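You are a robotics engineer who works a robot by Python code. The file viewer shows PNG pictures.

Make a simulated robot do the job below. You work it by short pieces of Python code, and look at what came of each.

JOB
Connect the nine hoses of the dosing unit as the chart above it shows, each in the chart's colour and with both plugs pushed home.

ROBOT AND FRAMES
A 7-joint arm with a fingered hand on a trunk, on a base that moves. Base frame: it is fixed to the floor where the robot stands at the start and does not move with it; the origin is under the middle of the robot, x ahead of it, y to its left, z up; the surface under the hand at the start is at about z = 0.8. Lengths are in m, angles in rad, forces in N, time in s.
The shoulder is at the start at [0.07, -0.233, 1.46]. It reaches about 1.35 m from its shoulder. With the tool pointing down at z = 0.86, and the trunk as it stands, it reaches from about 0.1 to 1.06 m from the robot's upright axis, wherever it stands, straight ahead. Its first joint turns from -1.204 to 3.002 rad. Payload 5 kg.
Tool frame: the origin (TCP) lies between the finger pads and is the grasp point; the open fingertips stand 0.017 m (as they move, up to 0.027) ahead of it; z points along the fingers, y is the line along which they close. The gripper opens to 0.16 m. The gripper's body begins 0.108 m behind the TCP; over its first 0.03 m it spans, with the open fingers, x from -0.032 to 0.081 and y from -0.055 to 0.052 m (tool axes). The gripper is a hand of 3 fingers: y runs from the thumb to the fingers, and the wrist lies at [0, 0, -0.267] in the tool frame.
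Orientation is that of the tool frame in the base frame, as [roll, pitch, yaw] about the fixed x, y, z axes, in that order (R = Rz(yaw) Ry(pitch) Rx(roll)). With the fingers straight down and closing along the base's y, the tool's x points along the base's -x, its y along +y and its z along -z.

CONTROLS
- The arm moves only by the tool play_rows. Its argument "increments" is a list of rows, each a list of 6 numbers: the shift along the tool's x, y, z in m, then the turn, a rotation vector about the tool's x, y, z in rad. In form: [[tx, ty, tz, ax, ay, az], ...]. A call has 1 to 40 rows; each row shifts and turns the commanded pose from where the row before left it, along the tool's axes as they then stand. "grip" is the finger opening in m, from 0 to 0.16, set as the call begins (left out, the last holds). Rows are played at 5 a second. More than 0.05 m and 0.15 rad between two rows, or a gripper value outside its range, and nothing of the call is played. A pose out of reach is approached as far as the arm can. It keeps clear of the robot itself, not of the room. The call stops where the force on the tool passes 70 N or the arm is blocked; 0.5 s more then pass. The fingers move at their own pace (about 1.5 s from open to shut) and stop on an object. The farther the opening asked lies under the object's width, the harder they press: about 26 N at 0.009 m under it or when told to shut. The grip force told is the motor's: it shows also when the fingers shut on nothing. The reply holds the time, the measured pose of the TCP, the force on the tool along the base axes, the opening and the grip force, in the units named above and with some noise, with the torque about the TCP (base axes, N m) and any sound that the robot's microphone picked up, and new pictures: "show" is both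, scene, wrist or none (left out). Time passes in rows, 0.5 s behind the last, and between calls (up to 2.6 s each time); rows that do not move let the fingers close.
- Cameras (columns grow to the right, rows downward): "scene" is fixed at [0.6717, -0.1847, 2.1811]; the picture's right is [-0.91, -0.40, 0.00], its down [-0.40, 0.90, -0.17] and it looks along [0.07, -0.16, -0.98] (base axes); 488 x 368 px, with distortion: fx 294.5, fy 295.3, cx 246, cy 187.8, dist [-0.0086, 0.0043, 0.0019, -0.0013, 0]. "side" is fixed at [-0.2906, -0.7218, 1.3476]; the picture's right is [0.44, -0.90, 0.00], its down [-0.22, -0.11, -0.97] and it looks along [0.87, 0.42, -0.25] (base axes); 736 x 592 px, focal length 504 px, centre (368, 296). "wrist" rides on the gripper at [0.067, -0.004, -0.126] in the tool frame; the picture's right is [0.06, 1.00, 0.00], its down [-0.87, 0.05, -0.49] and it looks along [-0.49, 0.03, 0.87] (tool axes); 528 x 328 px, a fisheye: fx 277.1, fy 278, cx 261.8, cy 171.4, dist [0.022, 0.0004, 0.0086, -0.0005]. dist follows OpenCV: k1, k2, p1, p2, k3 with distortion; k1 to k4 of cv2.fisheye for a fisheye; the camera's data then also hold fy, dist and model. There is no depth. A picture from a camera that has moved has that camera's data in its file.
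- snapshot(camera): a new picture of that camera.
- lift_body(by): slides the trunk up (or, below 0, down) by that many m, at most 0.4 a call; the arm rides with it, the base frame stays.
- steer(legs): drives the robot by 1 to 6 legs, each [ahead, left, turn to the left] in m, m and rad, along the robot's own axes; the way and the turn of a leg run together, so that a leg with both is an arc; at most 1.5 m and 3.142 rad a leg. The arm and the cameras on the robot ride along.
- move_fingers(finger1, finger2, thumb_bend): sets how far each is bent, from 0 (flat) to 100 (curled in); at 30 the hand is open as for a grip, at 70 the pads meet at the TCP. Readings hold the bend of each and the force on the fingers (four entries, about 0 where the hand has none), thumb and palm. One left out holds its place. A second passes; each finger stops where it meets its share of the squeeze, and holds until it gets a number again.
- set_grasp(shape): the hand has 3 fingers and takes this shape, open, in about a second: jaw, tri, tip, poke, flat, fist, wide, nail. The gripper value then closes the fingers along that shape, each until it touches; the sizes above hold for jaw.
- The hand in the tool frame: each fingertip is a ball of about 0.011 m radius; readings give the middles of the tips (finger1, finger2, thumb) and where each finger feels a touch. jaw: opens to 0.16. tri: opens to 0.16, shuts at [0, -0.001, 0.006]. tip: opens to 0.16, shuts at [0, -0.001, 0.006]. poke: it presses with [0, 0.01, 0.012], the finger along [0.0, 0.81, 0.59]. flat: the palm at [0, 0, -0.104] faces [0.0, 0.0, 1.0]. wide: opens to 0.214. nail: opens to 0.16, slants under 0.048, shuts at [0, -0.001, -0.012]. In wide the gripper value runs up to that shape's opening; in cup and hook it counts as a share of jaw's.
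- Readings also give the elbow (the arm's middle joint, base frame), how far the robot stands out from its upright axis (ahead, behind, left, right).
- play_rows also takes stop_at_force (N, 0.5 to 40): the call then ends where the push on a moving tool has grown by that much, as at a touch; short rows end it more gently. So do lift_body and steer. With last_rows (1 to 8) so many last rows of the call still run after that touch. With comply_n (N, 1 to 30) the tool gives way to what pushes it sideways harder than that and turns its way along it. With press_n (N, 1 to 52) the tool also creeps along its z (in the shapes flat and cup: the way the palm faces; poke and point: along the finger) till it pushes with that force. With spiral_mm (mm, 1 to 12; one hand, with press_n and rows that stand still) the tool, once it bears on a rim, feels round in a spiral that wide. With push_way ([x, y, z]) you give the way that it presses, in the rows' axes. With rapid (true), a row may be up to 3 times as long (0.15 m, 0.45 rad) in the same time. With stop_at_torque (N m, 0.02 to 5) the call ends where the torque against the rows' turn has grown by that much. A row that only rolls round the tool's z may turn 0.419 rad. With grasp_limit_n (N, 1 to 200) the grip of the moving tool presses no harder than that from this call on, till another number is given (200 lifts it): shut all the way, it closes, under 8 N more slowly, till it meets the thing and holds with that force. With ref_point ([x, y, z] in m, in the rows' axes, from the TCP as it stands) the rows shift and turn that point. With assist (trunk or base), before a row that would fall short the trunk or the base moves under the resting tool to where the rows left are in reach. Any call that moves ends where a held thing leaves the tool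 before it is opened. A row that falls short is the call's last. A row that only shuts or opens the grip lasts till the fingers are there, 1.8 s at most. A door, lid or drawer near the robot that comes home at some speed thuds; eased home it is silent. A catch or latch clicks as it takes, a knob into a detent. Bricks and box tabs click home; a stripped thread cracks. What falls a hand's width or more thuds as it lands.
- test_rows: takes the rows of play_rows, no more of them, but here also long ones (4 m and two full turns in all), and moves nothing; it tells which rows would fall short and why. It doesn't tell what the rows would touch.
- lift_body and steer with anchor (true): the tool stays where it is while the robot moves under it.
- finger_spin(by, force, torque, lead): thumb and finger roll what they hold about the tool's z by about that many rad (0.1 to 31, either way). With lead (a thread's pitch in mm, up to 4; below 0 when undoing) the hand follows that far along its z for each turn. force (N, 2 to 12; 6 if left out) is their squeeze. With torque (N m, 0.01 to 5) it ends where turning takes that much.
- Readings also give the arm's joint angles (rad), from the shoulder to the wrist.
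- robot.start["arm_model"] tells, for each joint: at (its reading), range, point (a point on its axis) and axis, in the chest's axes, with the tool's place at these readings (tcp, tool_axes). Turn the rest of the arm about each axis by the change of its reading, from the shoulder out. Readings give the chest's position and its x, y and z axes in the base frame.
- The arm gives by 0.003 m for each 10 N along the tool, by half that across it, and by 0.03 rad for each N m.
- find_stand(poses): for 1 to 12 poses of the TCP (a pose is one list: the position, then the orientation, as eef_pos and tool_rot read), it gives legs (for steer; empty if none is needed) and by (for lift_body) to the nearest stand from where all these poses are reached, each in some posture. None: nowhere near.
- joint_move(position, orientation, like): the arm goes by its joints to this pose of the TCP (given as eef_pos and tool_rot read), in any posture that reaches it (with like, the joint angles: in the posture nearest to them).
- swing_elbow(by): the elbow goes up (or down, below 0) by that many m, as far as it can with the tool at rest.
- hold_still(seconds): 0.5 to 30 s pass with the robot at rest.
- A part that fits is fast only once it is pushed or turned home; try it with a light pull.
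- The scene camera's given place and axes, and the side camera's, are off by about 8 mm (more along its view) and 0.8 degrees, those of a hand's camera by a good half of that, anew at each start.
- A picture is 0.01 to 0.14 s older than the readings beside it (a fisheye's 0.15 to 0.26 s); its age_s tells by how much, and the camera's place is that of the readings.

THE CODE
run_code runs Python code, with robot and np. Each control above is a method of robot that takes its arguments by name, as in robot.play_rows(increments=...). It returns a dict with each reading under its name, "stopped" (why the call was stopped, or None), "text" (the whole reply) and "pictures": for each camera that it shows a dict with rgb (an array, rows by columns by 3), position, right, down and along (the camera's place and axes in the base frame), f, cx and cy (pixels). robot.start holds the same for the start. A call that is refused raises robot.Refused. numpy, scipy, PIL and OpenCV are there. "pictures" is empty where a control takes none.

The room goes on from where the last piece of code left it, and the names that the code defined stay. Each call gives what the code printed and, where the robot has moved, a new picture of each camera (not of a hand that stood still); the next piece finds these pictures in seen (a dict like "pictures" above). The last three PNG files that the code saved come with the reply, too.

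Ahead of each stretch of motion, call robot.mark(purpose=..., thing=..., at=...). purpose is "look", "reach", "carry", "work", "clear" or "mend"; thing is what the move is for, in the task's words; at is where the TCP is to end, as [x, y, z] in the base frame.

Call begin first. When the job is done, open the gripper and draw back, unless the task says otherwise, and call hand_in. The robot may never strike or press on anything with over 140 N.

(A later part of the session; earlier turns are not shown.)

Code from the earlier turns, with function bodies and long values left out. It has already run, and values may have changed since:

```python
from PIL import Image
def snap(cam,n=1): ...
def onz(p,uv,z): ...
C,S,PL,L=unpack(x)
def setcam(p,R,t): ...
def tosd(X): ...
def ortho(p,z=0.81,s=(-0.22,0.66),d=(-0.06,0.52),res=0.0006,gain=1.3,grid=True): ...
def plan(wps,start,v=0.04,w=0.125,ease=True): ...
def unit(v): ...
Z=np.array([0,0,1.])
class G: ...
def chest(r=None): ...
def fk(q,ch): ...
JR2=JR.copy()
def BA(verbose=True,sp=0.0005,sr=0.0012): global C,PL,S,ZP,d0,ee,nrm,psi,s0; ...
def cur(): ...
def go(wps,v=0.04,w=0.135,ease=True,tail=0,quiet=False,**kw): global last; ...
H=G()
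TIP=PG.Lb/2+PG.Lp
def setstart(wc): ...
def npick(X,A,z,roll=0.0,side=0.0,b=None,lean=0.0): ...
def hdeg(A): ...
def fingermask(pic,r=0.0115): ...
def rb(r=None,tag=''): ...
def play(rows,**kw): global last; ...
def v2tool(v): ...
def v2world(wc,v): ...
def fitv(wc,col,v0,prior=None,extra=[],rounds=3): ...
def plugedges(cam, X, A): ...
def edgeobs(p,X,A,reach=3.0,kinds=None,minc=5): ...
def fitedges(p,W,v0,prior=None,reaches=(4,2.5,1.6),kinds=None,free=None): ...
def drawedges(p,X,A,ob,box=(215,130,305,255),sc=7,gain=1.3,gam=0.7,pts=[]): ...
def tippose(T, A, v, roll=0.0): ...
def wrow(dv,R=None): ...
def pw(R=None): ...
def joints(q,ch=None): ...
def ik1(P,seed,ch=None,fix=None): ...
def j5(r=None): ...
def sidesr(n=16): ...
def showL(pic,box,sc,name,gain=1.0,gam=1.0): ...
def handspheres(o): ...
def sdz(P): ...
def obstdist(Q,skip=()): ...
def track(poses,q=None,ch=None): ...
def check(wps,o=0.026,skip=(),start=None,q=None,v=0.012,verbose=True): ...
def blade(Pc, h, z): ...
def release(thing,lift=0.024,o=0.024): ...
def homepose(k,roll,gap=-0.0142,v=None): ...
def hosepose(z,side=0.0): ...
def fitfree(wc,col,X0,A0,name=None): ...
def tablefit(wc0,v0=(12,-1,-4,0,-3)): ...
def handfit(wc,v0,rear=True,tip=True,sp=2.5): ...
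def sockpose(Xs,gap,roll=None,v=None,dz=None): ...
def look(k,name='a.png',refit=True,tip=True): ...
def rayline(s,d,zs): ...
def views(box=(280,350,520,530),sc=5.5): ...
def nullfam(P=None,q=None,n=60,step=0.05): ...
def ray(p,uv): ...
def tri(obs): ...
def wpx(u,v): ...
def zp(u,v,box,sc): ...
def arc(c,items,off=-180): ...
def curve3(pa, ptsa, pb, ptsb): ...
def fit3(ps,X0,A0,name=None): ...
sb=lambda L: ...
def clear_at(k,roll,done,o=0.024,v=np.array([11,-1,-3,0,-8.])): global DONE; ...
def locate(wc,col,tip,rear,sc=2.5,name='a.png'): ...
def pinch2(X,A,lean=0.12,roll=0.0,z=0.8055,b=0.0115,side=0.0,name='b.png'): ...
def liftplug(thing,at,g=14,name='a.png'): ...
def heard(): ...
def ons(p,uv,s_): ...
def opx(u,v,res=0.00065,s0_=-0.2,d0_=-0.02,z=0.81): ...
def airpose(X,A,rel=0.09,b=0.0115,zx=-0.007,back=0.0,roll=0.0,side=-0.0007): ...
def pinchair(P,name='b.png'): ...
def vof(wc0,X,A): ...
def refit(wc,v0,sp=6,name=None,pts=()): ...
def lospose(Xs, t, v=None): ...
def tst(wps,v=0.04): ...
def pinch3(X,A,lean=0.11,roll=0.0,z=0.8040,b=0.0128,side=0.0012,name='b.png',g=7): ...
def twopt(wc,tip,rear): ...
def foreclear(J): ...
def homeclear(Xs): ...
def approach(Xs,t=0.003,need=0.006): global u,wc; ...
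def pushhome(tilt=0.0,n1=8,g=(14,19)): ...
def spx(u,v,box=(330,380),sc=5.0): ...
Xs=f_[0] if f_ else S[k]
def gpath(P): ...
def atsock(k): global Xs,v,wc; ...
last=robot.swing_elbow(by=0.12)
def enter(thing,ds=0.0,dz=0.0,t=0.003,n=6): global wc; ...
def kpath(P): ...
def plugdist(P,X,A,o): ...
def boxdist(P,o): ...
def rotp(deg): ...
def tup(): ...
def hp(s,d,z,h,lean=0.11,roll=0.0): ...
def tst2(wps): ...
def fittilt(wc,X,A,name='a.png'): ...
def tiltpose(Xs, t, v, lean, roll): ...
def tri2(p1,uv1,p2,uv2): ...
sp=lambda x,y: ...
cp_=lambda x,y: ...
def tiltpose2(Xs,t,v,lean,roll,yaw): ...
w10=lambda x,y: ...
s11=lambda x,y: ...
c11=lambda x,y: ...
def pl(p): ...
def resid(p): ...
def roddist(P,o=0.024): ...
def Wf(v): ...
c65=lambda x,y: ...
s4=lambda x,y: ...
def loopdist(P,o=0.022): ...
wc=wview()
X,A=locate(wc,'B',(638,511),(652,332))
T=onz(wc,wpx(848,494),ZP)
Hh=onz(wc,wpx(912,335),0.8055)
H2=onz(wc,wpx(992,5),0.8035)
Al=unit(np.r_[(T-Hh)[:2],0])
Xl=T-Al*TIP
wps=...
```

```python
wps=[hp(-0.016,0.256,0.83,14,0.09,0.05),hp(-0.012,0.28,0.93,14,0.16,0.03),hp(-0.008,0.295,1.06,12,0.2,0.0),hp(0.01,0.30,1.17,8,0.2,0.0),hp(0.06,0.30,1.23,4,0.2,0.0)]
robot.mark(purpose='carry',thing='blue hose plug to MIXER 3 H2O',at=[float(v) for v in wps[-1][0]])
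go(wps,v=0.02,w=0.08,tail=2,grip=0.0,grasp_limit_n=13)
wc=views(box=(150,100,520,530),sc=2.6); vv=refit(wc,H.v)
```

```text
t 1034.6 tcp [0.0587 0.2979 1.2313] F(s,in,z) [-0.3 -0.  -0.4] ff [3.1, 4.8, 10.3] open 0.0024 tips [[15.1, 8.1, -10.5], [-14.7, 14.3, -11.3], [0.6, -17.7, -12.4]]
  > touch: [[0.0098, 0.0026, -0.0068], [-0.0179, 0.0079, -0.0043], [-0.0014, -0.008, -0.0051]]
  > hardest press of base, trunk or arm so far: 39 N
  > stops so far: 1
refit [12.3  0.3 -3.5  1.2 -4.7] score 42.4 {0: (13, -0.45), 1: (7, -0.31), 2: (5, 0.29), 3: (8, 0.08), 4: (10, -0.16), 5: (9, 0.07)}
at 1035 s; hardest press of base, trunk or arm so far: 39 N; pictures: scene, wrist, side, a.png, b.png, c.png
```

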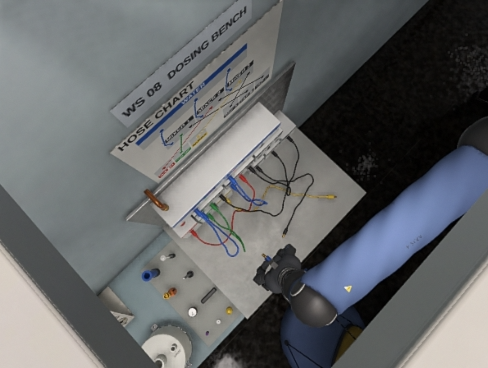

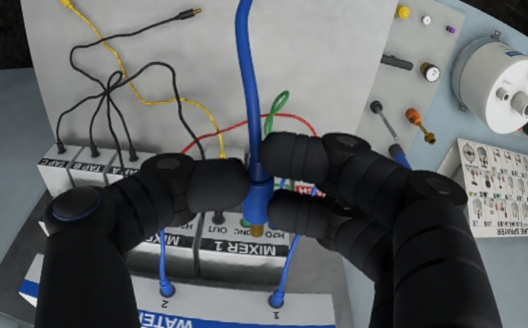

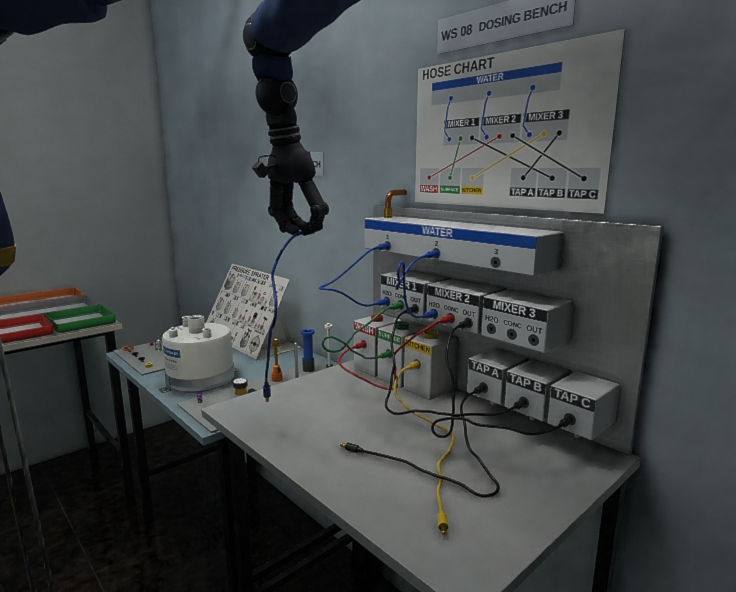

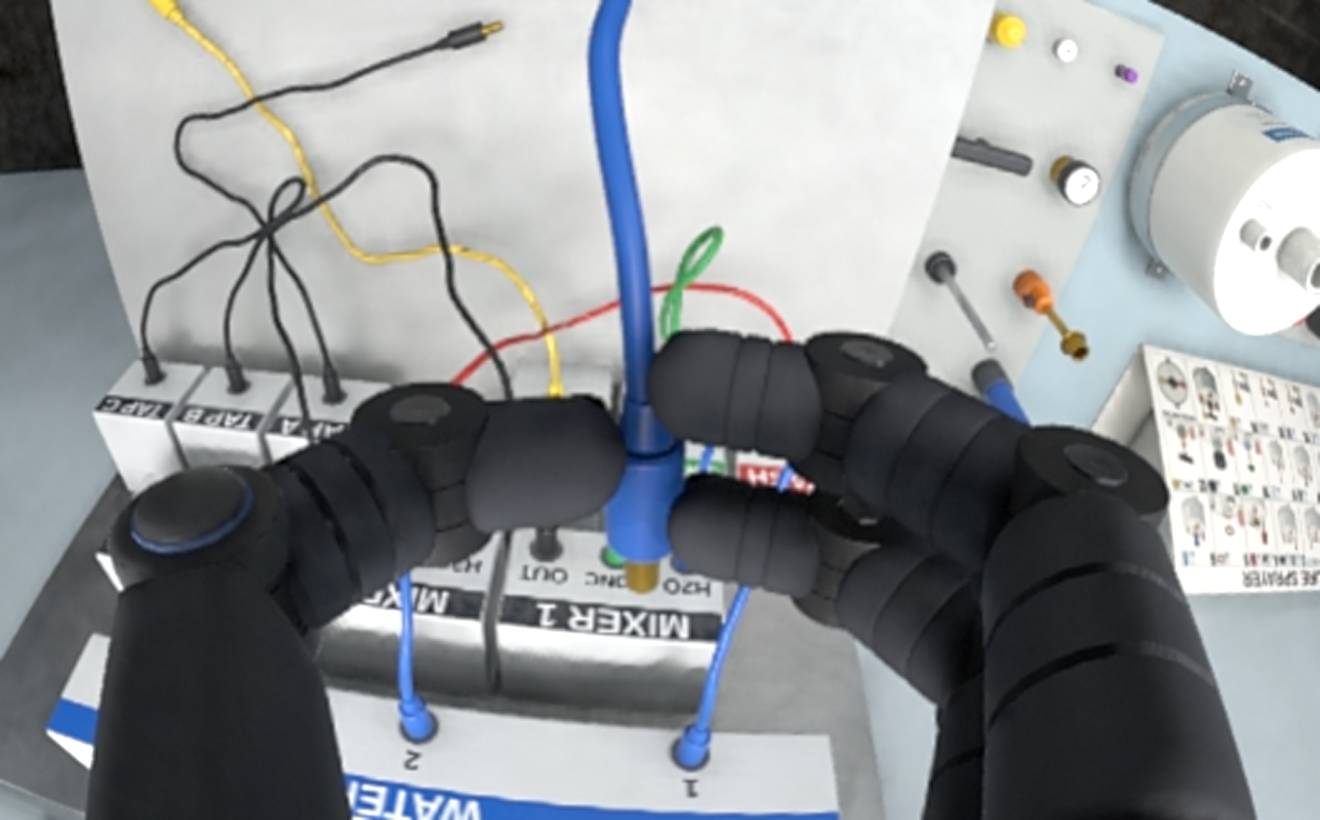

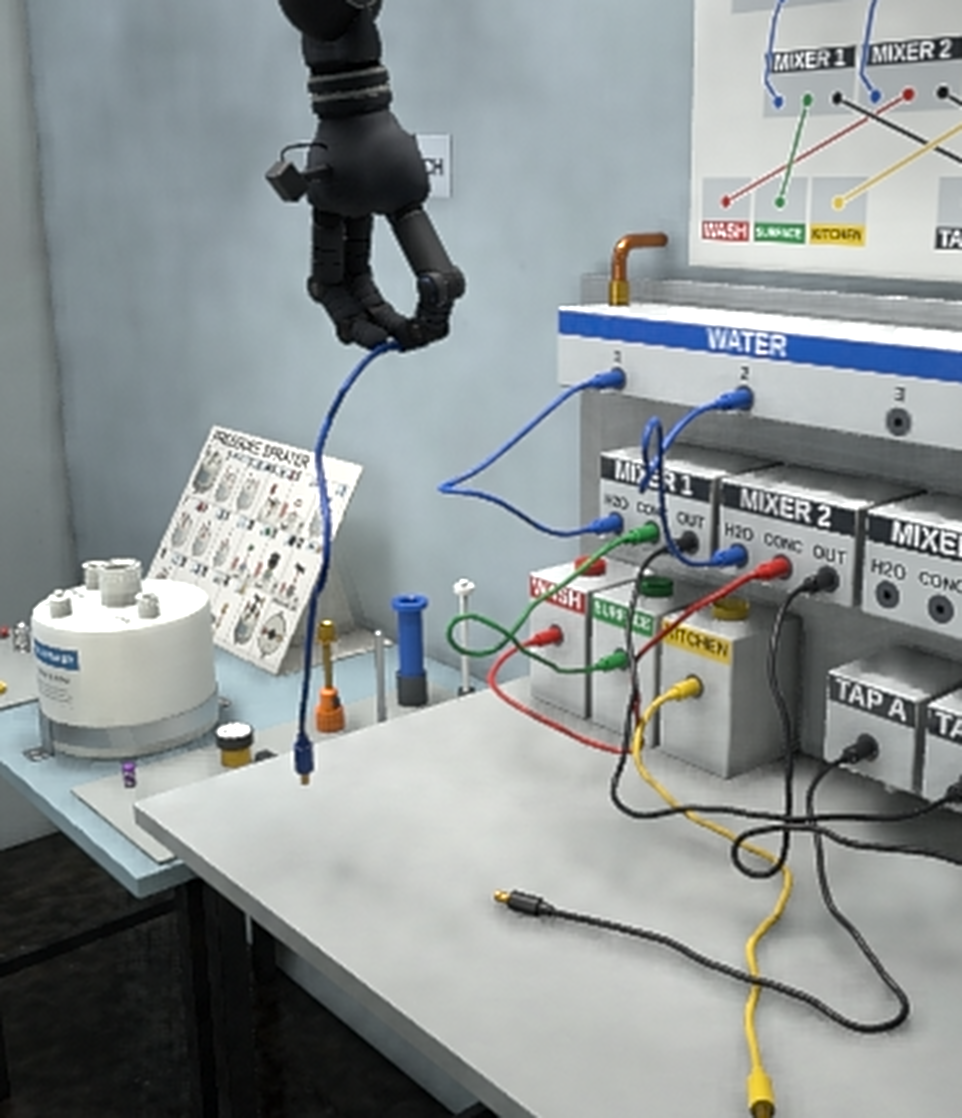

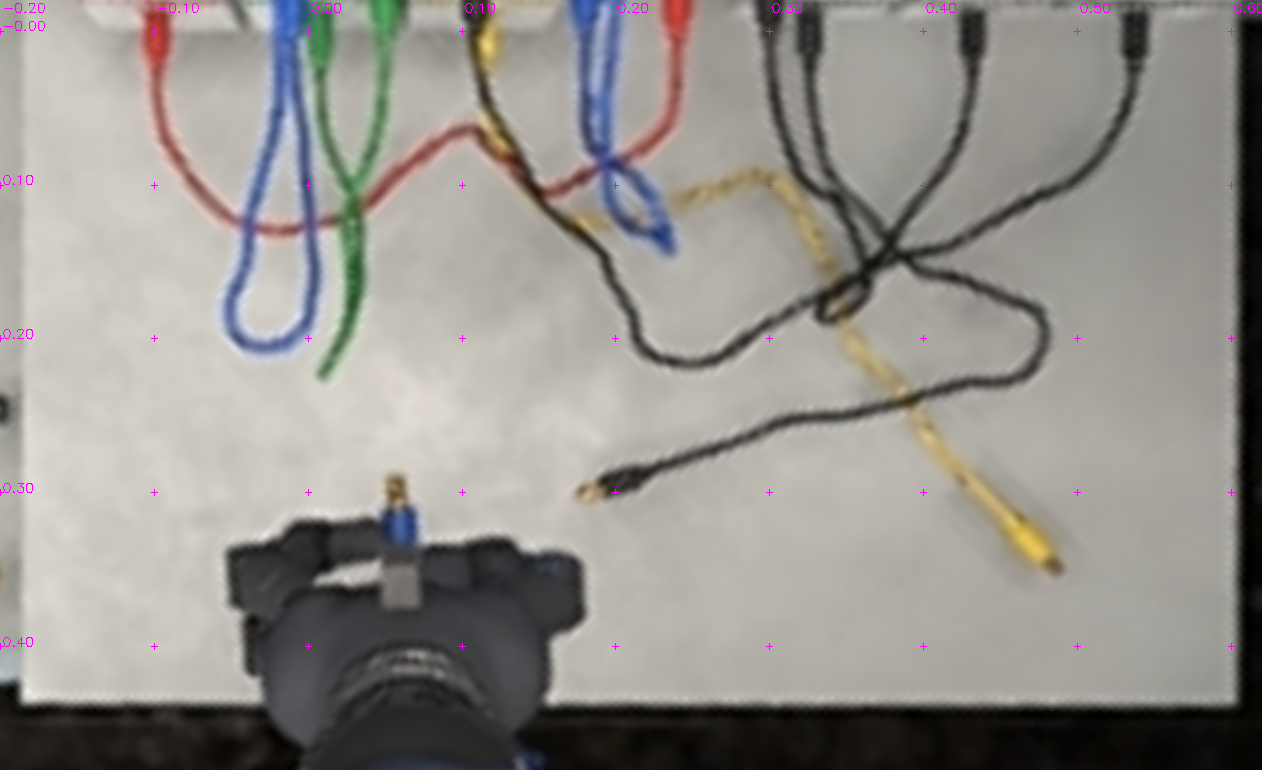

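```python
sv=sidesr(6)
for z_ in (0.84,0.86,0.88,0.90,0.92): print(z_,tosd(onz(sv,np.array([267,401.]),z_)).round(3))
print(tosd(onz(sv,np.array([303,232.]),1.235)).round(3))
k='M3H'; H.roll=0.27; H.dz=0; H.v=vv
Pe=sockpose(S[k]-Z*0.003,0.025); print(tosd(Pe[0]).round(3))
for r_ in (0.15,0.2,0.27,0.33):
    Ph=sockpose(S[k],-0.0142,roll=r_); print(r_,boxdist(Ph,0.01),boxdist(Ph,0.02))
wps=[hp(0.20,0.305,1.225,2,0.2,0.03),hp(0.33,0.305,1.20,0,0.2,0.08),hp(0.365,0.295,1.15,0,0.2,0.12),hp(0.355,0.23,1.085,0,0.2,0.17),hp(0.335,0.15,1.045,0,0.18,0.23)]
print(tst2(wps+[Pe])); check(wps+[Pe,sockpose(S[k],-0.0142)],0.01)
```

```text
0.84 [-0.037  0.344  0.84 ]
0.86 [-0.001  0.365  0.86 ]
0.88 [0.036 0.387 0.88 ]
0.9 [0.073 0.408 0.9  ]
0.92 [0.11  0.429 0.92 ]
[0.075 0.31  1.235]
[0.319 0.063 1.019]
0.15 {'mixers': (-2, 'frontf'), 'water': (4, 'palm-150'), 'M2O': (10, 'frontf'), 'table': (np.float64(218.0), 'thumb')} {'mixers': (-3, 'frontf'), 'water': (4, 'palm-150'), 'M2O': (7, 'frontf'), 'table': (np.float64(217.2), 'thumb')}
0.2 {'mixers': (-2, 'frontf'), 'water': (4, 'palm-150'), 'M2O': (12, 'frontf'), 'table': (np.float64(215.8), 'thumb')} {'mixers': (-3, 'frontf'), 'water': (4, 'palm-150'), 'M2O': (9, 'frontf'), 'table': (np.float64(214.8), 'thumb')}
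0.27 {'mixers': (-2, 'frontf'), 'water': (4, 'palm-150'), 'M2O': (15, 'frontf'), 'table': (np.float64(212.8), 'thumb')} {'mixers': (-2, 'frontf'), 'water': (4, 'palm-150'), 'M2O': (13, 'frontf'), 'table': (np.float64(211.5), 'thumb')}
0.33 {'mixers': (-2, 'frontf'), 'water': (4, 'palm-150'), 'table': (np.float64(210.2), 'thumb')} {'mixers': (-2, 'frontf'), 'water': (4, 'palm-150'), 'table': (np.float64(208.6), 'thumb')}
11
would fall short: row 5, 6 (row 5: joint 3, 5 at its end (1 is at the shoulder); short by 0.05 m and 0.035 rad; another posture of the arm reaches the last pose; with assist the robot looks for a place from which the rows are in reach)
fingertips at the last pose, as now bent (base frame): [[0.677, -0.466, 1.03], [0.707, -0.473, 1.034], [0.682, -0.495, 1.027]]
55 steps; {'mixers': (-2, 'frontf', 54), 'water': (4, 'palm-150', 54), 'M2O': (13, 'frontf', 53)} q end [ 1.82  1.14 -2.37  1.39 -0.77  0.34  0.73] min margin j5 -0.02 j5 [0.389 0.082 1.367]
at 1035 s; hardest press of base, trunk or arm so far: 39 N; pictures: scene, wrist, side
```

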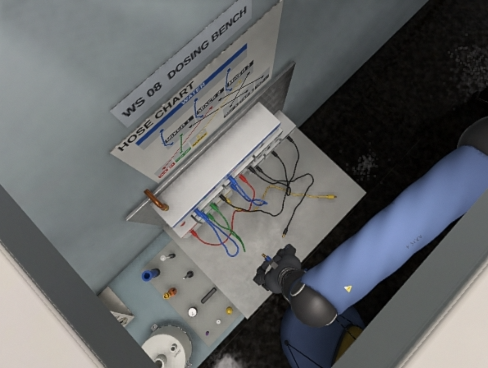

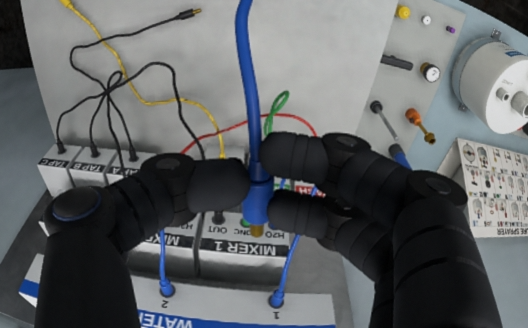

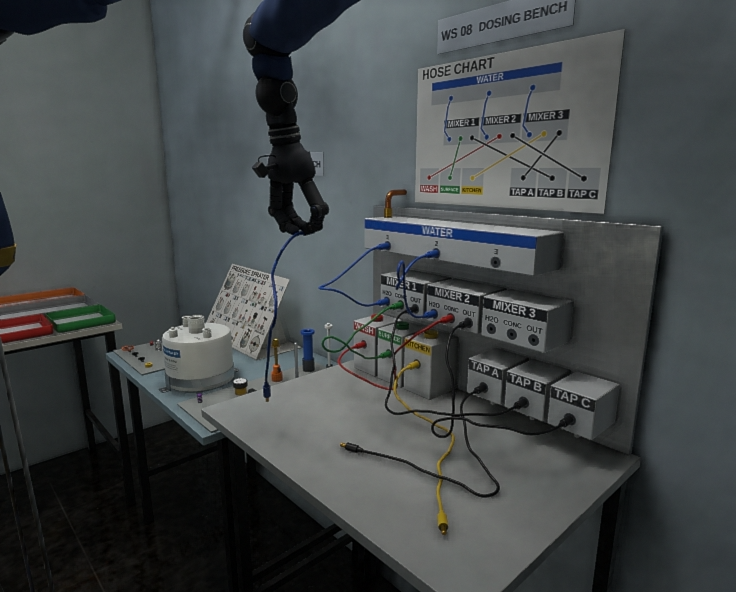

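```python
print(JR2.round(2)); print(last['joint angles'], tosd(np.array(last['elbow'])).round(3)); ch=chest(); print(tosd(fk(np.array(last['joint angles']),ch)[2][0]).round(3))
H.roll=0.2; Pe=sockpose(S[k]-Z*0.003,0.025)
for ln,rl,dd,hh in ((0.2,0.12,0.27,0),(0.12,0.12,0.28,0),(0.15,0.2,0.28,0),(0.15,0.0,0.28,0),(0.15,0.12,0.28,-20),(0.15,0.12,0.28,20)):
    wps=[hp(0.20,dd+0.01,1.225,hh/2,ln,rl/2),hp(0.33,dd+0.005,1.20,hh,ln,rl),hp(0.365,dd,1.15,hh,ln,rl),hp(0.355,0.22,1.085,hh/2,0.18,0.17),hp(0.335,0.15,1.045,0,0.18,0.2)]
    print(ln,rl,dd,hh,tst2(wps+[Pe])[:140]); check(wps+[Pe],0.01)
```

```text
[[-1.15  2.97]
 [-0.4   2.57]
 [-2.57  2.57]
 [ 0.03  2.51]
 [-1.47  1.47]
 [-1.6   1.6 ]
 [-3.    3.  ]]
[2.054, 0.997, -2.073, 2.295, -1.335, -0.072, 1.553] [0.474 0.4   1.683]
[0.081 0.878 1.545]
10
0.2 0.12 0.27 0 every row is in reach
fingertips at the last pose, as now bent (base frame): [[0.678, -0.466, 1.029], [0.707, -0.472, 1.033], [0.682, -0.495
50 steps; {'M2O': (14, 'frontf', 49)} q end [ 1.83  1.19 -2.34  1.51 -0.84  0.21  0.74] min margin j5 0.04 j5 [0.375 0.114 1.37 ]
11
0.12 0.12 0.28 0 every row is in reach
fingertips at the last pose, as now bent (base frame): [[0.678, -0.466, 1.03], [0.707, -0.472, 1.034], [0.682, -0.495,
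51 steps; {'M2O': (14, 'frontf', 50)} q end [ 1.83  1.19 -2.34  1.51 -0.84  0.21  0.74] min margin j5 0.00 j5 [0.375 0.114 1.37 ]
11
0.15 0.2 0.28 0 every row is in reach
fingertips at the last pose, as now bent (base frame): [[0.678, -0.466, 1.029], [0.707, -0.472, 1.033], [0.682, -0.495
51 steps; {'M2O': (14, 'frontf', 50)} q end [ 1.83  1.19 -2.34  1.51 -0.84  0.21  0.74] min margin j5 0.05 j5 [0.375 0.114 1.37 ]
11
0.15 0.0 0.28 0 would fall short: row 5, 6 (row 5: joint 3, 5 at its end (1 is at the shoulder); short by 0.013 m and 0.0 rad; another posture of the arm re
51 steps; {'M2O': (14, 'frontf', 50)} q end [ 1.83  1.19 -2.35  1.51 -0.84  0.21  0.75] min margin j5 -0.04 j5 [0.375 0.114 1.37 ]
11
0.15 0.12 0.28 -20 would fall short: row 5 (row 5: joint 3, 5 at its end (1 is at the shoulder); short by 0.02 m and 0.017 rad; another posture of the arm reac
51 steps; {'M2O': (14, 'frontf', 50)} q end [ 1.83  1.19 -2.34  1.51 -0.84  0.21  0.75] min margin j5 -0.01 j5 [0.375 0.114 1.37 ]
11
0.15 0.12 0.28 20 every row is in reach
fingertips at the last pose, as now bent (base frame): [[0.678, -0.466, 1.029], [0.707, -0.472, 1.033], [0.682, -0.495
51 steps; {'M2O': (14, 'frontf', 50)} q end [ 1.83  1.19 -2.34  1.51 -0.84  0.21  0.74] min margin j5 0.02 j5 [0.375 0.114 1.37 ]
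at 1035 s; hardest press of base, trunk or arm so far: 39 N; pictures: scene, wrist, side
```

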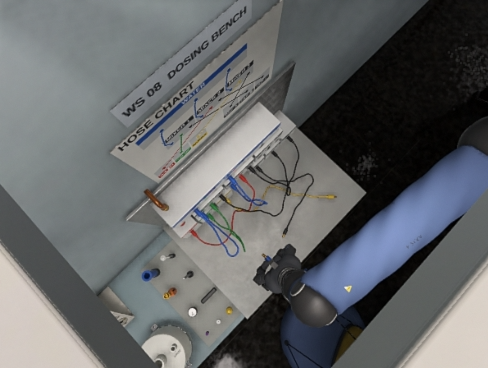

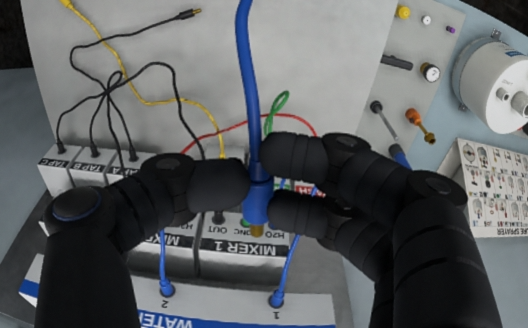

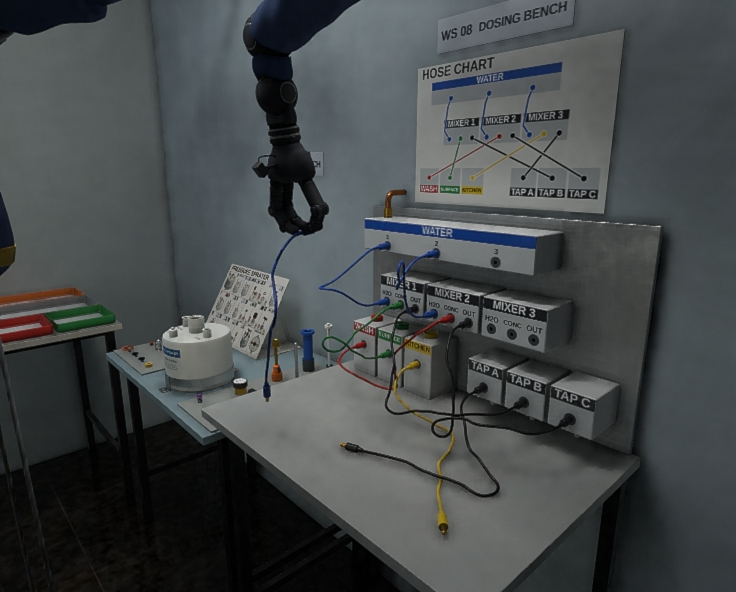

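```python
ln,rl,dd,hh=0.18,0.2,0.28,6
wps=[hp(0.20,dd+0.012,1.228,4,0.19,rl/2),hp(0.335,dd+0.005,1.21,hh,ln,rl*0.9),hp(0.372,dd,1.155,hh,ln,rl),hp(0.36,0.225,1.09,hh/2,0.18,0.2),hp(0.338,0.15,1.048,0,0.18,0.2)]
t_=tst2(wps); print(t_[:60])
if t_.startswith('every'):
    go(wps,v=0.018,w=0.08,tail=3,grip=0.0,grasp_limit_n=13)
    wc=views(box=(300,220,600,560),sc=3.4); vv=refit(wc,H.v)
```

```text
9
every row is in reach
fingertips at the last pose, as now be
 t 1042.2 tcp [0.3399 0.1521 1.0477] F(s,in,z) [-0.3  0.1 -0.4] ff [4.2, 5.1, 11.2] open 0.0018 tips [[15.1, 8.1, -10.5], [-14.7, 14.3, -11.3], [-0.7, -16.6, -12.1]]
  > touch: [[0.0094, 0.0016, -0.0048], [-0.0183, 0.0059, -0.0043], [-0.0019, -0.0081, -0.0045]]
  > hardest press of base, trunk or arm so far: 39 N
  > stops so far: 1
refit [12.3 -0.  -3.5  0.8 -4.1] score 34.3 {0: (11, -0.26), 1: (7, -0.16), 2: (5, 0.13), 3: (3, 0.75), 4: (10, 0.34), 5: (9, -0.05)}
at 1044 s; hardest press of base, trunk or arm so far: 39 N; pictures: scene, wrist, side, a.png, b.png, c.png
```

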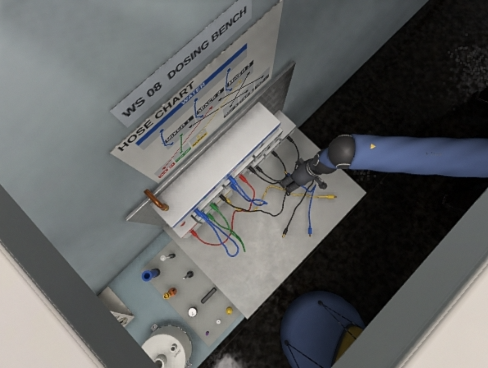

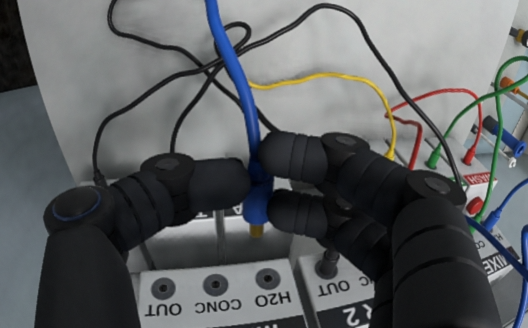

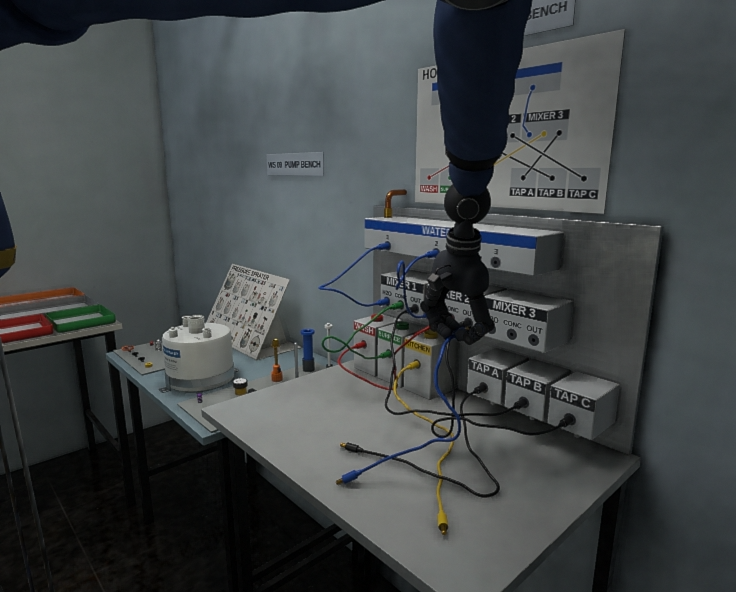

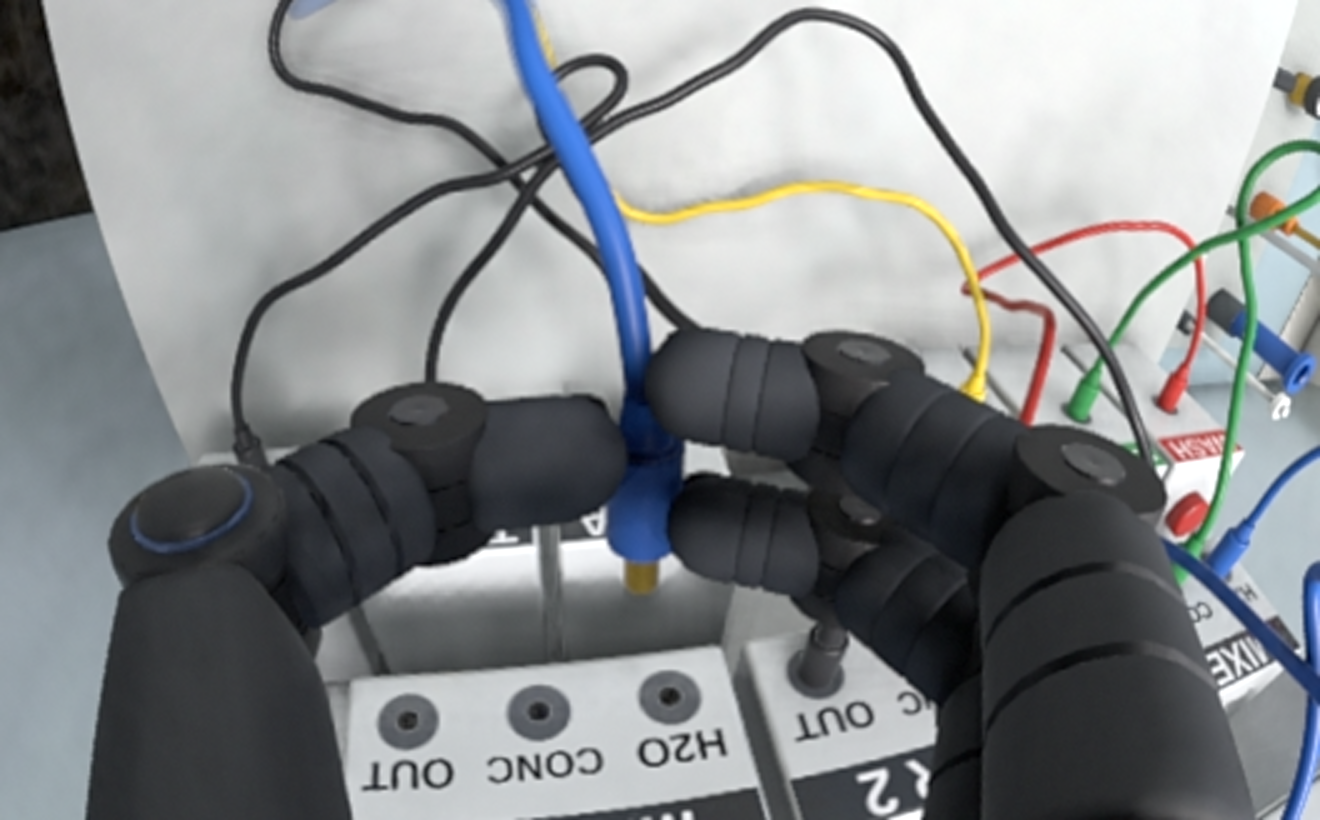

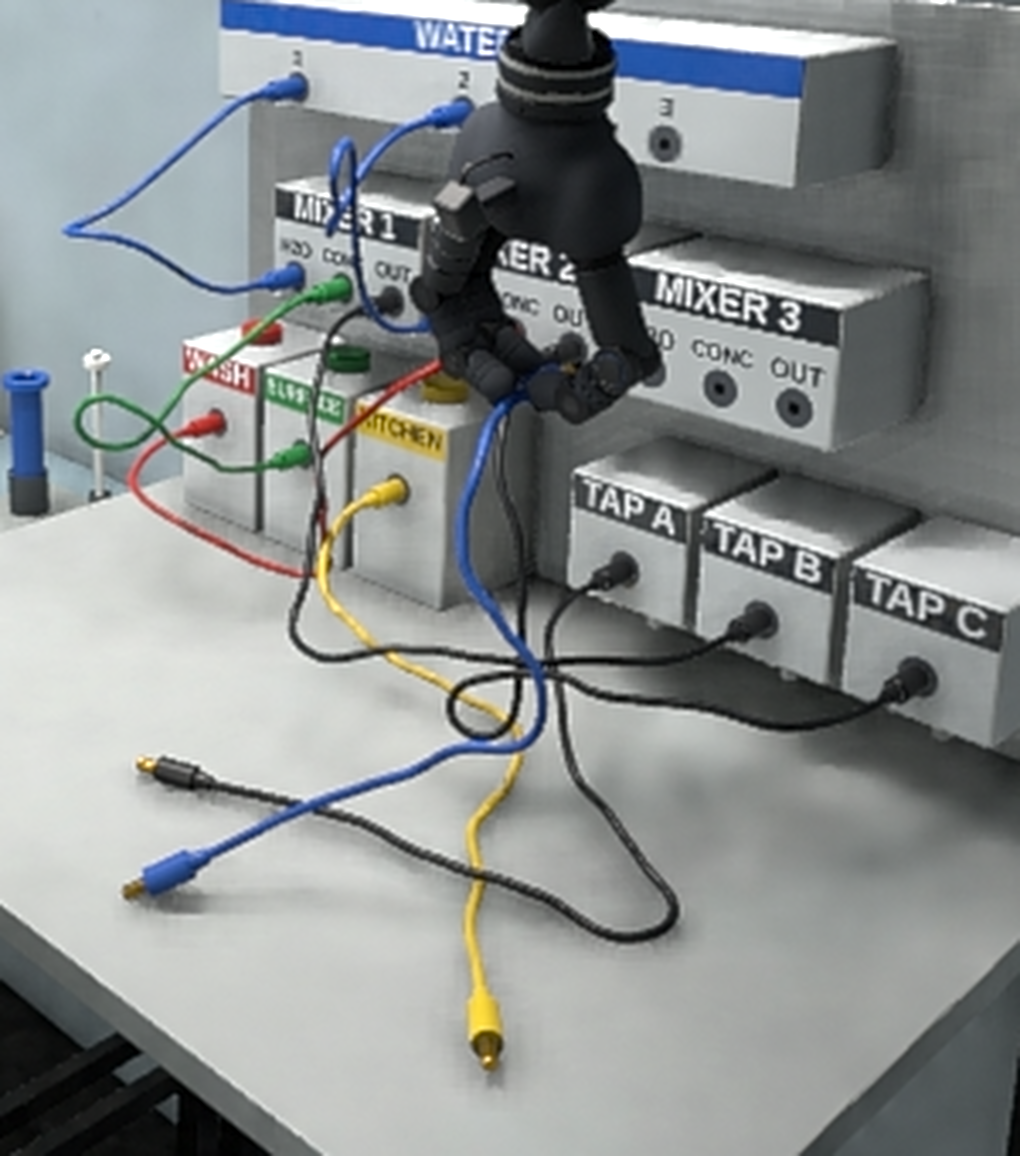

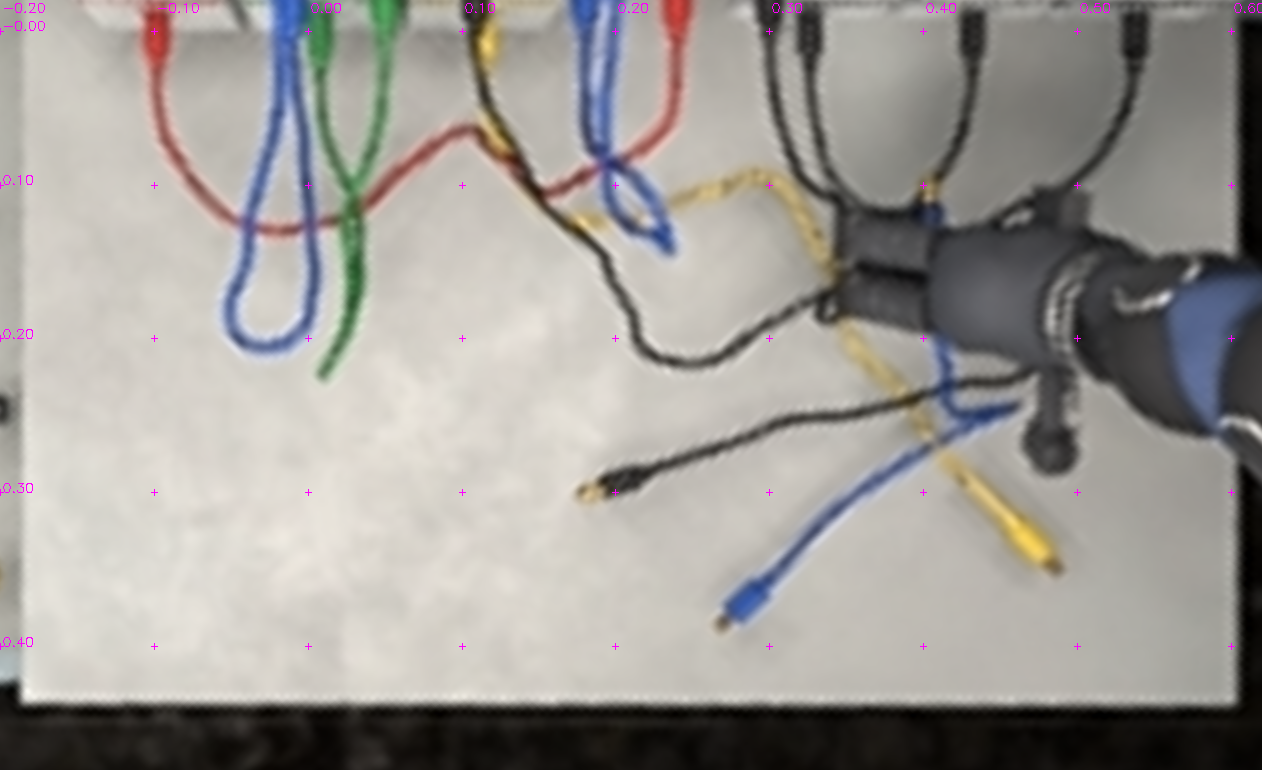

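```python
k='M3H'; H.roll=0.2; H.dz=0; H.v=vv
Pe=sockpose(S[k]-Z*0.003,0.025)
wps=[hp(0.326,0.10,1.028,0,0.14,0.2),Pe]
robot.mark(purpose='carry',thing='blue hose plug to MIXER 3 H2O',at=[float(v) for v in Pe[0]])
go(wps,v=0.016,w=0.07,tail=4,grip=0.0,grasp_limit_n=13)
atsock(k)
sv=sidesr(6); showL(sv,(300,220,600,560),3.4,'b.png',1.5,0.85)
scv=setcam(snap('scene',8),*C['scene']); Image.fromarray(ortho(scv,z=0.81,s=(-0.2,0.62),d=(-0.02,0.48),res=0.00065)).save('c.png')
```

```text
t 1046.5 tcp [0.317  0.0613 1.0188] F(s,in,z) [-0.1  0.1 -0.4] ff [4.1, 5.3, 11.3] open 0.0018 tips [[15.1, 8.1, -10.5], [-14.7, 14.3, -11.3], [-0.7, -16.6, -12.1]]
  > touch: [[0.0102, 0.0004, -0.0055], [-0.0172, 0.0059, -0.004], [-0.0017, -0.0089, -0.0054]]
  > hardest press of base, trunk or arm so far: 39 N
  > stops so far: 1
ring (array([-0.1,  0. ,  0.9]), array([11.99, 58.  ,  0.05]))
refit [12.3  0.1 -2.6  0.9 -1.7] score 38.4 {0: (10, -0.01), 1: (7, -0.12), 2: (5, 0.03), 3: (8, -0.18), 4: (10, -0.3), 5: (9, 0.16)}
home clear 0.084 elbow [0.2379, -0.5608, 1.5515] q [1.698, 1.23, -2.126, 1.504, -0.927, 0.152, 0.689]
at 1049 s; hardest press of base, trunk or arm so far: 39 N; pictures: scene, wrist, side, a.png, b.png, c.png
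```

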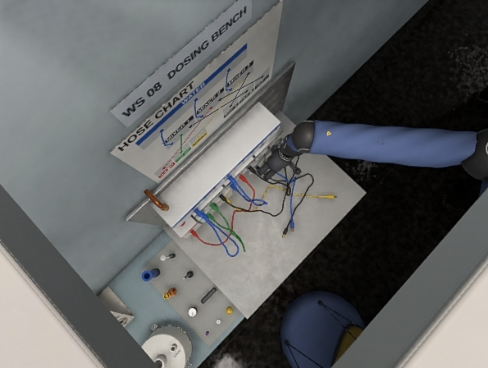

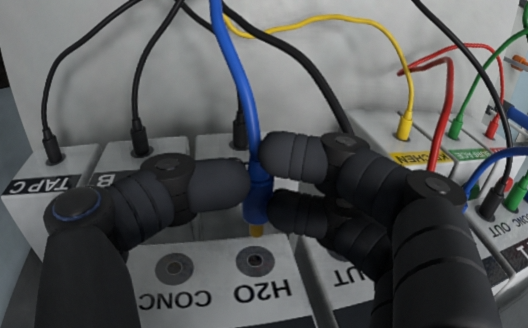

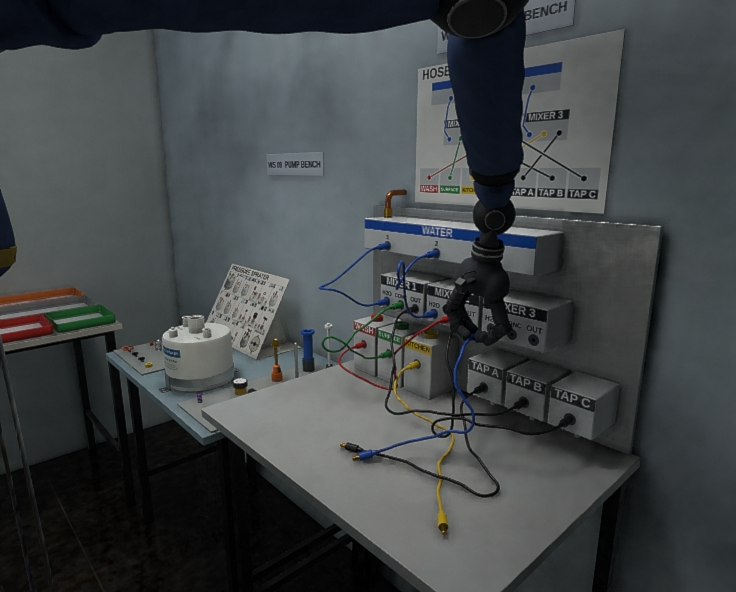

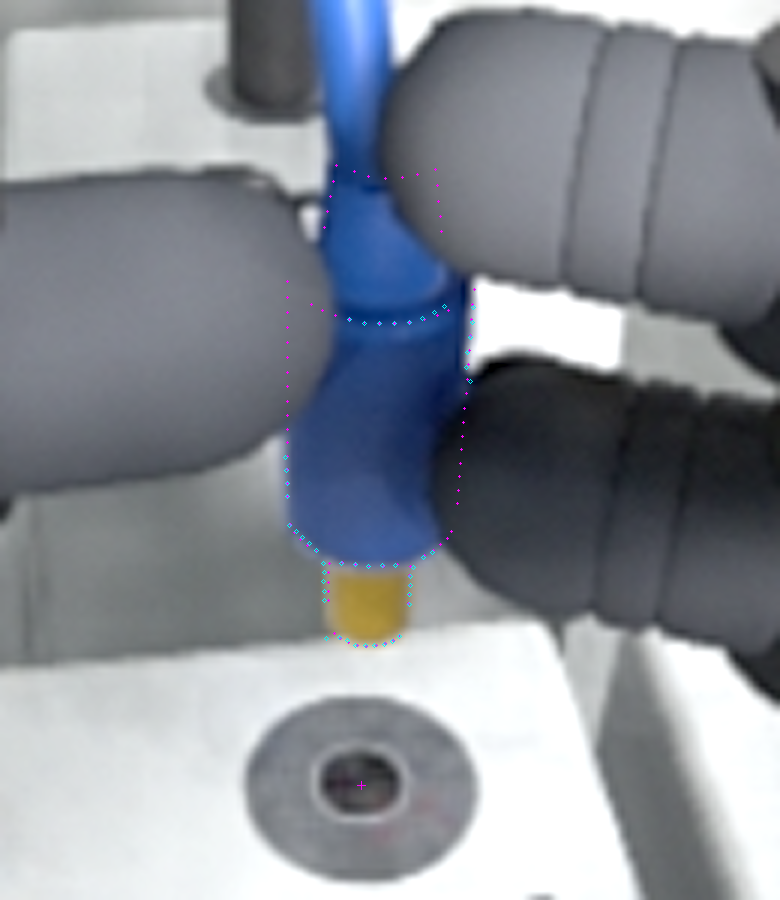

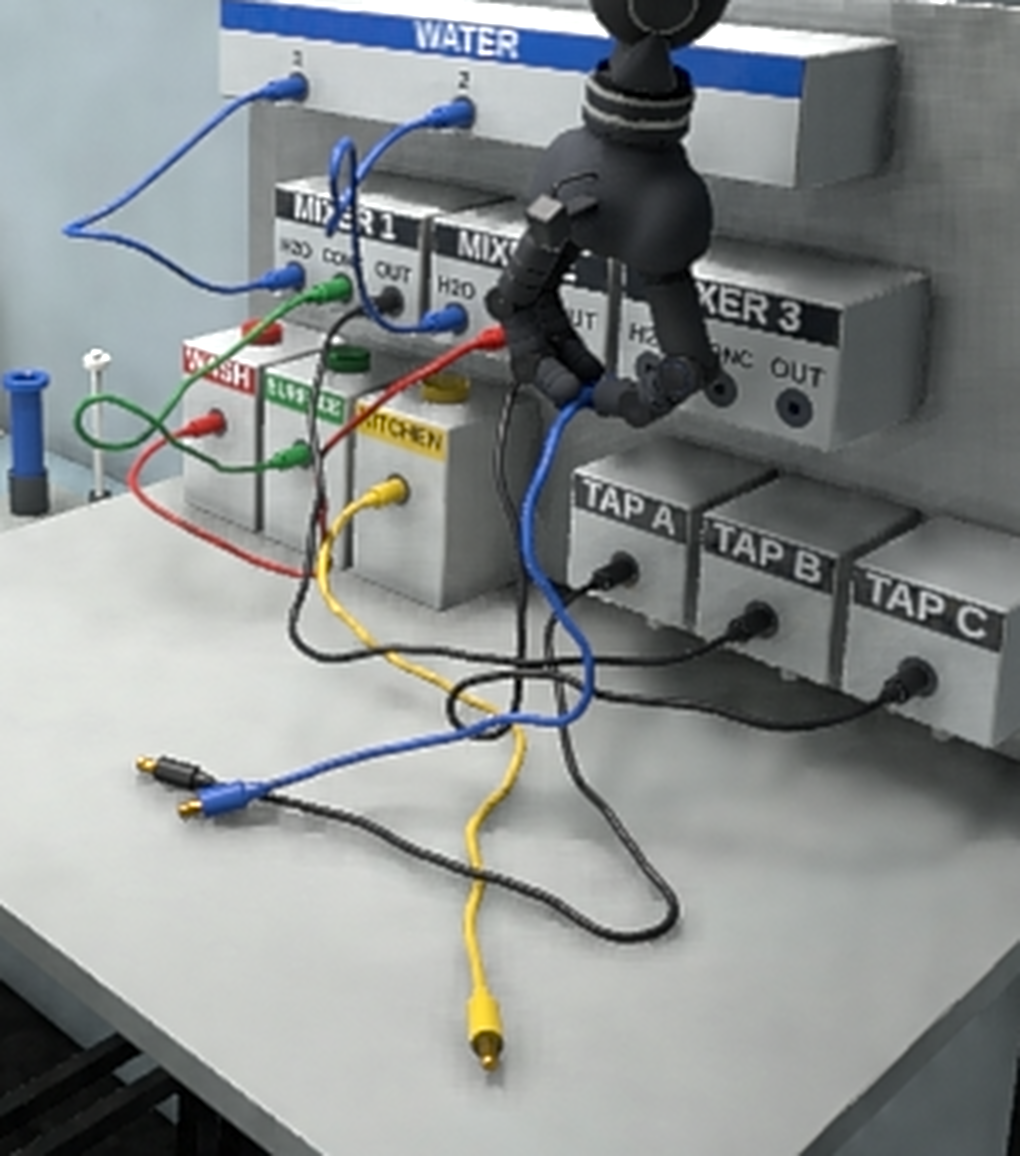

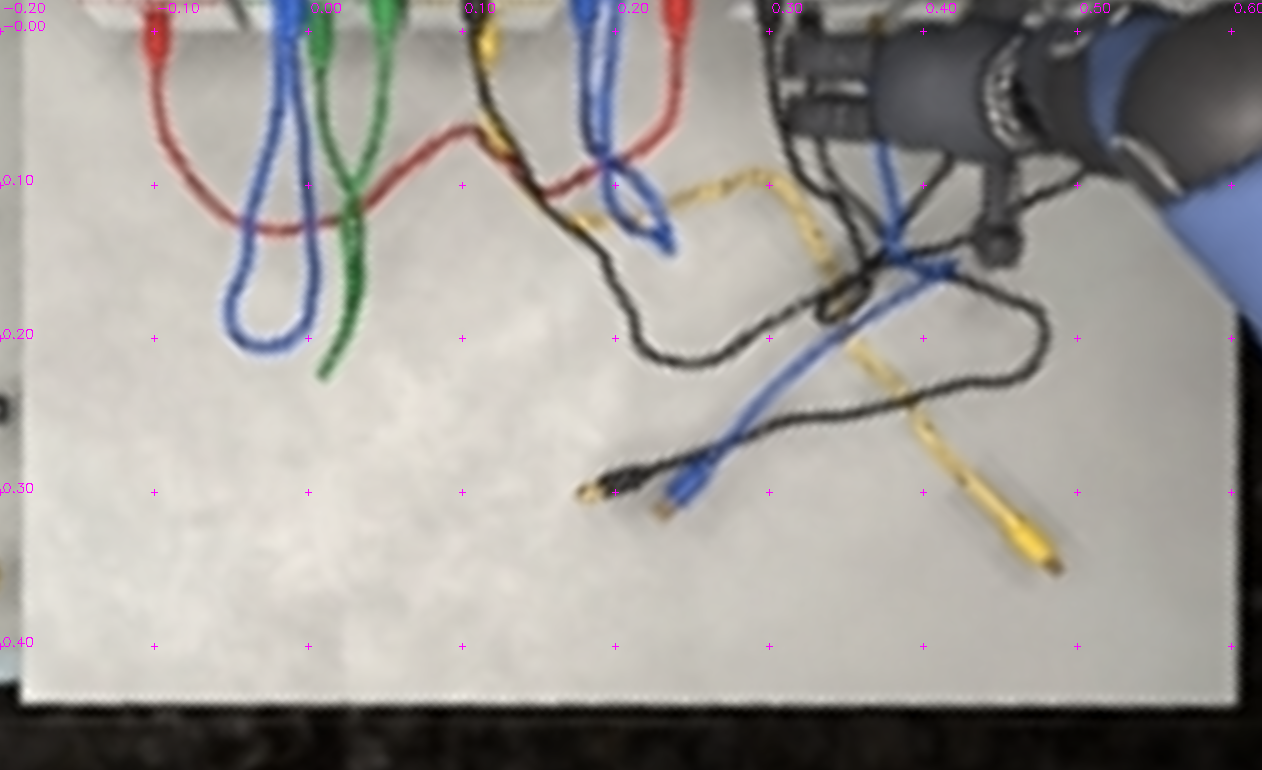

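```python
H.v=np.array([12.3,0.1,-3.1,0.9,-3.0])
Ph=sockpose(Xs,-0.0142); print(boxdist(Ph,0.01), 'lean',np.arcsin(-(Ph[1][:,0]@Z)*-1).round(3))
approach(Xs)
```

```text
{'mixers': (-2, 'frontf'), 'water': (4, 'palm-150'), 'M2O': (12, 'frontf'), 'table': (np.float64(216.3), 'thumb')} lean -0.101
forearm clearance at home 84 mm
 t 1050.4 tcp [0.3201 0.042  1.0226] F(s,in,z) [ 0.3  0.3 -0.3] ff [1.3, 5.4, 11.0] open 0.0017 tips [[14.7, 6.2, -10.5], [-14.7, 14.3, -11.3], [-0.7, -16.6, -12.1]]
  > touch: [[0.0088, 0.0006, -0.0042], [-0.0182, 0.0059, -0.0023], [-0.003, -0.0092, -0.0029]]
  > hardest press of base, trunk or arm so far: 39 N
  > stops so far: 1
tip-ring [0.8 4.4 0.2] dir [0.2 2.7] home clear 0.084
at 1050 s; hardest press of base, trunk or arm so far: 39 N; pictures: scene, wrist, side, a.png
```

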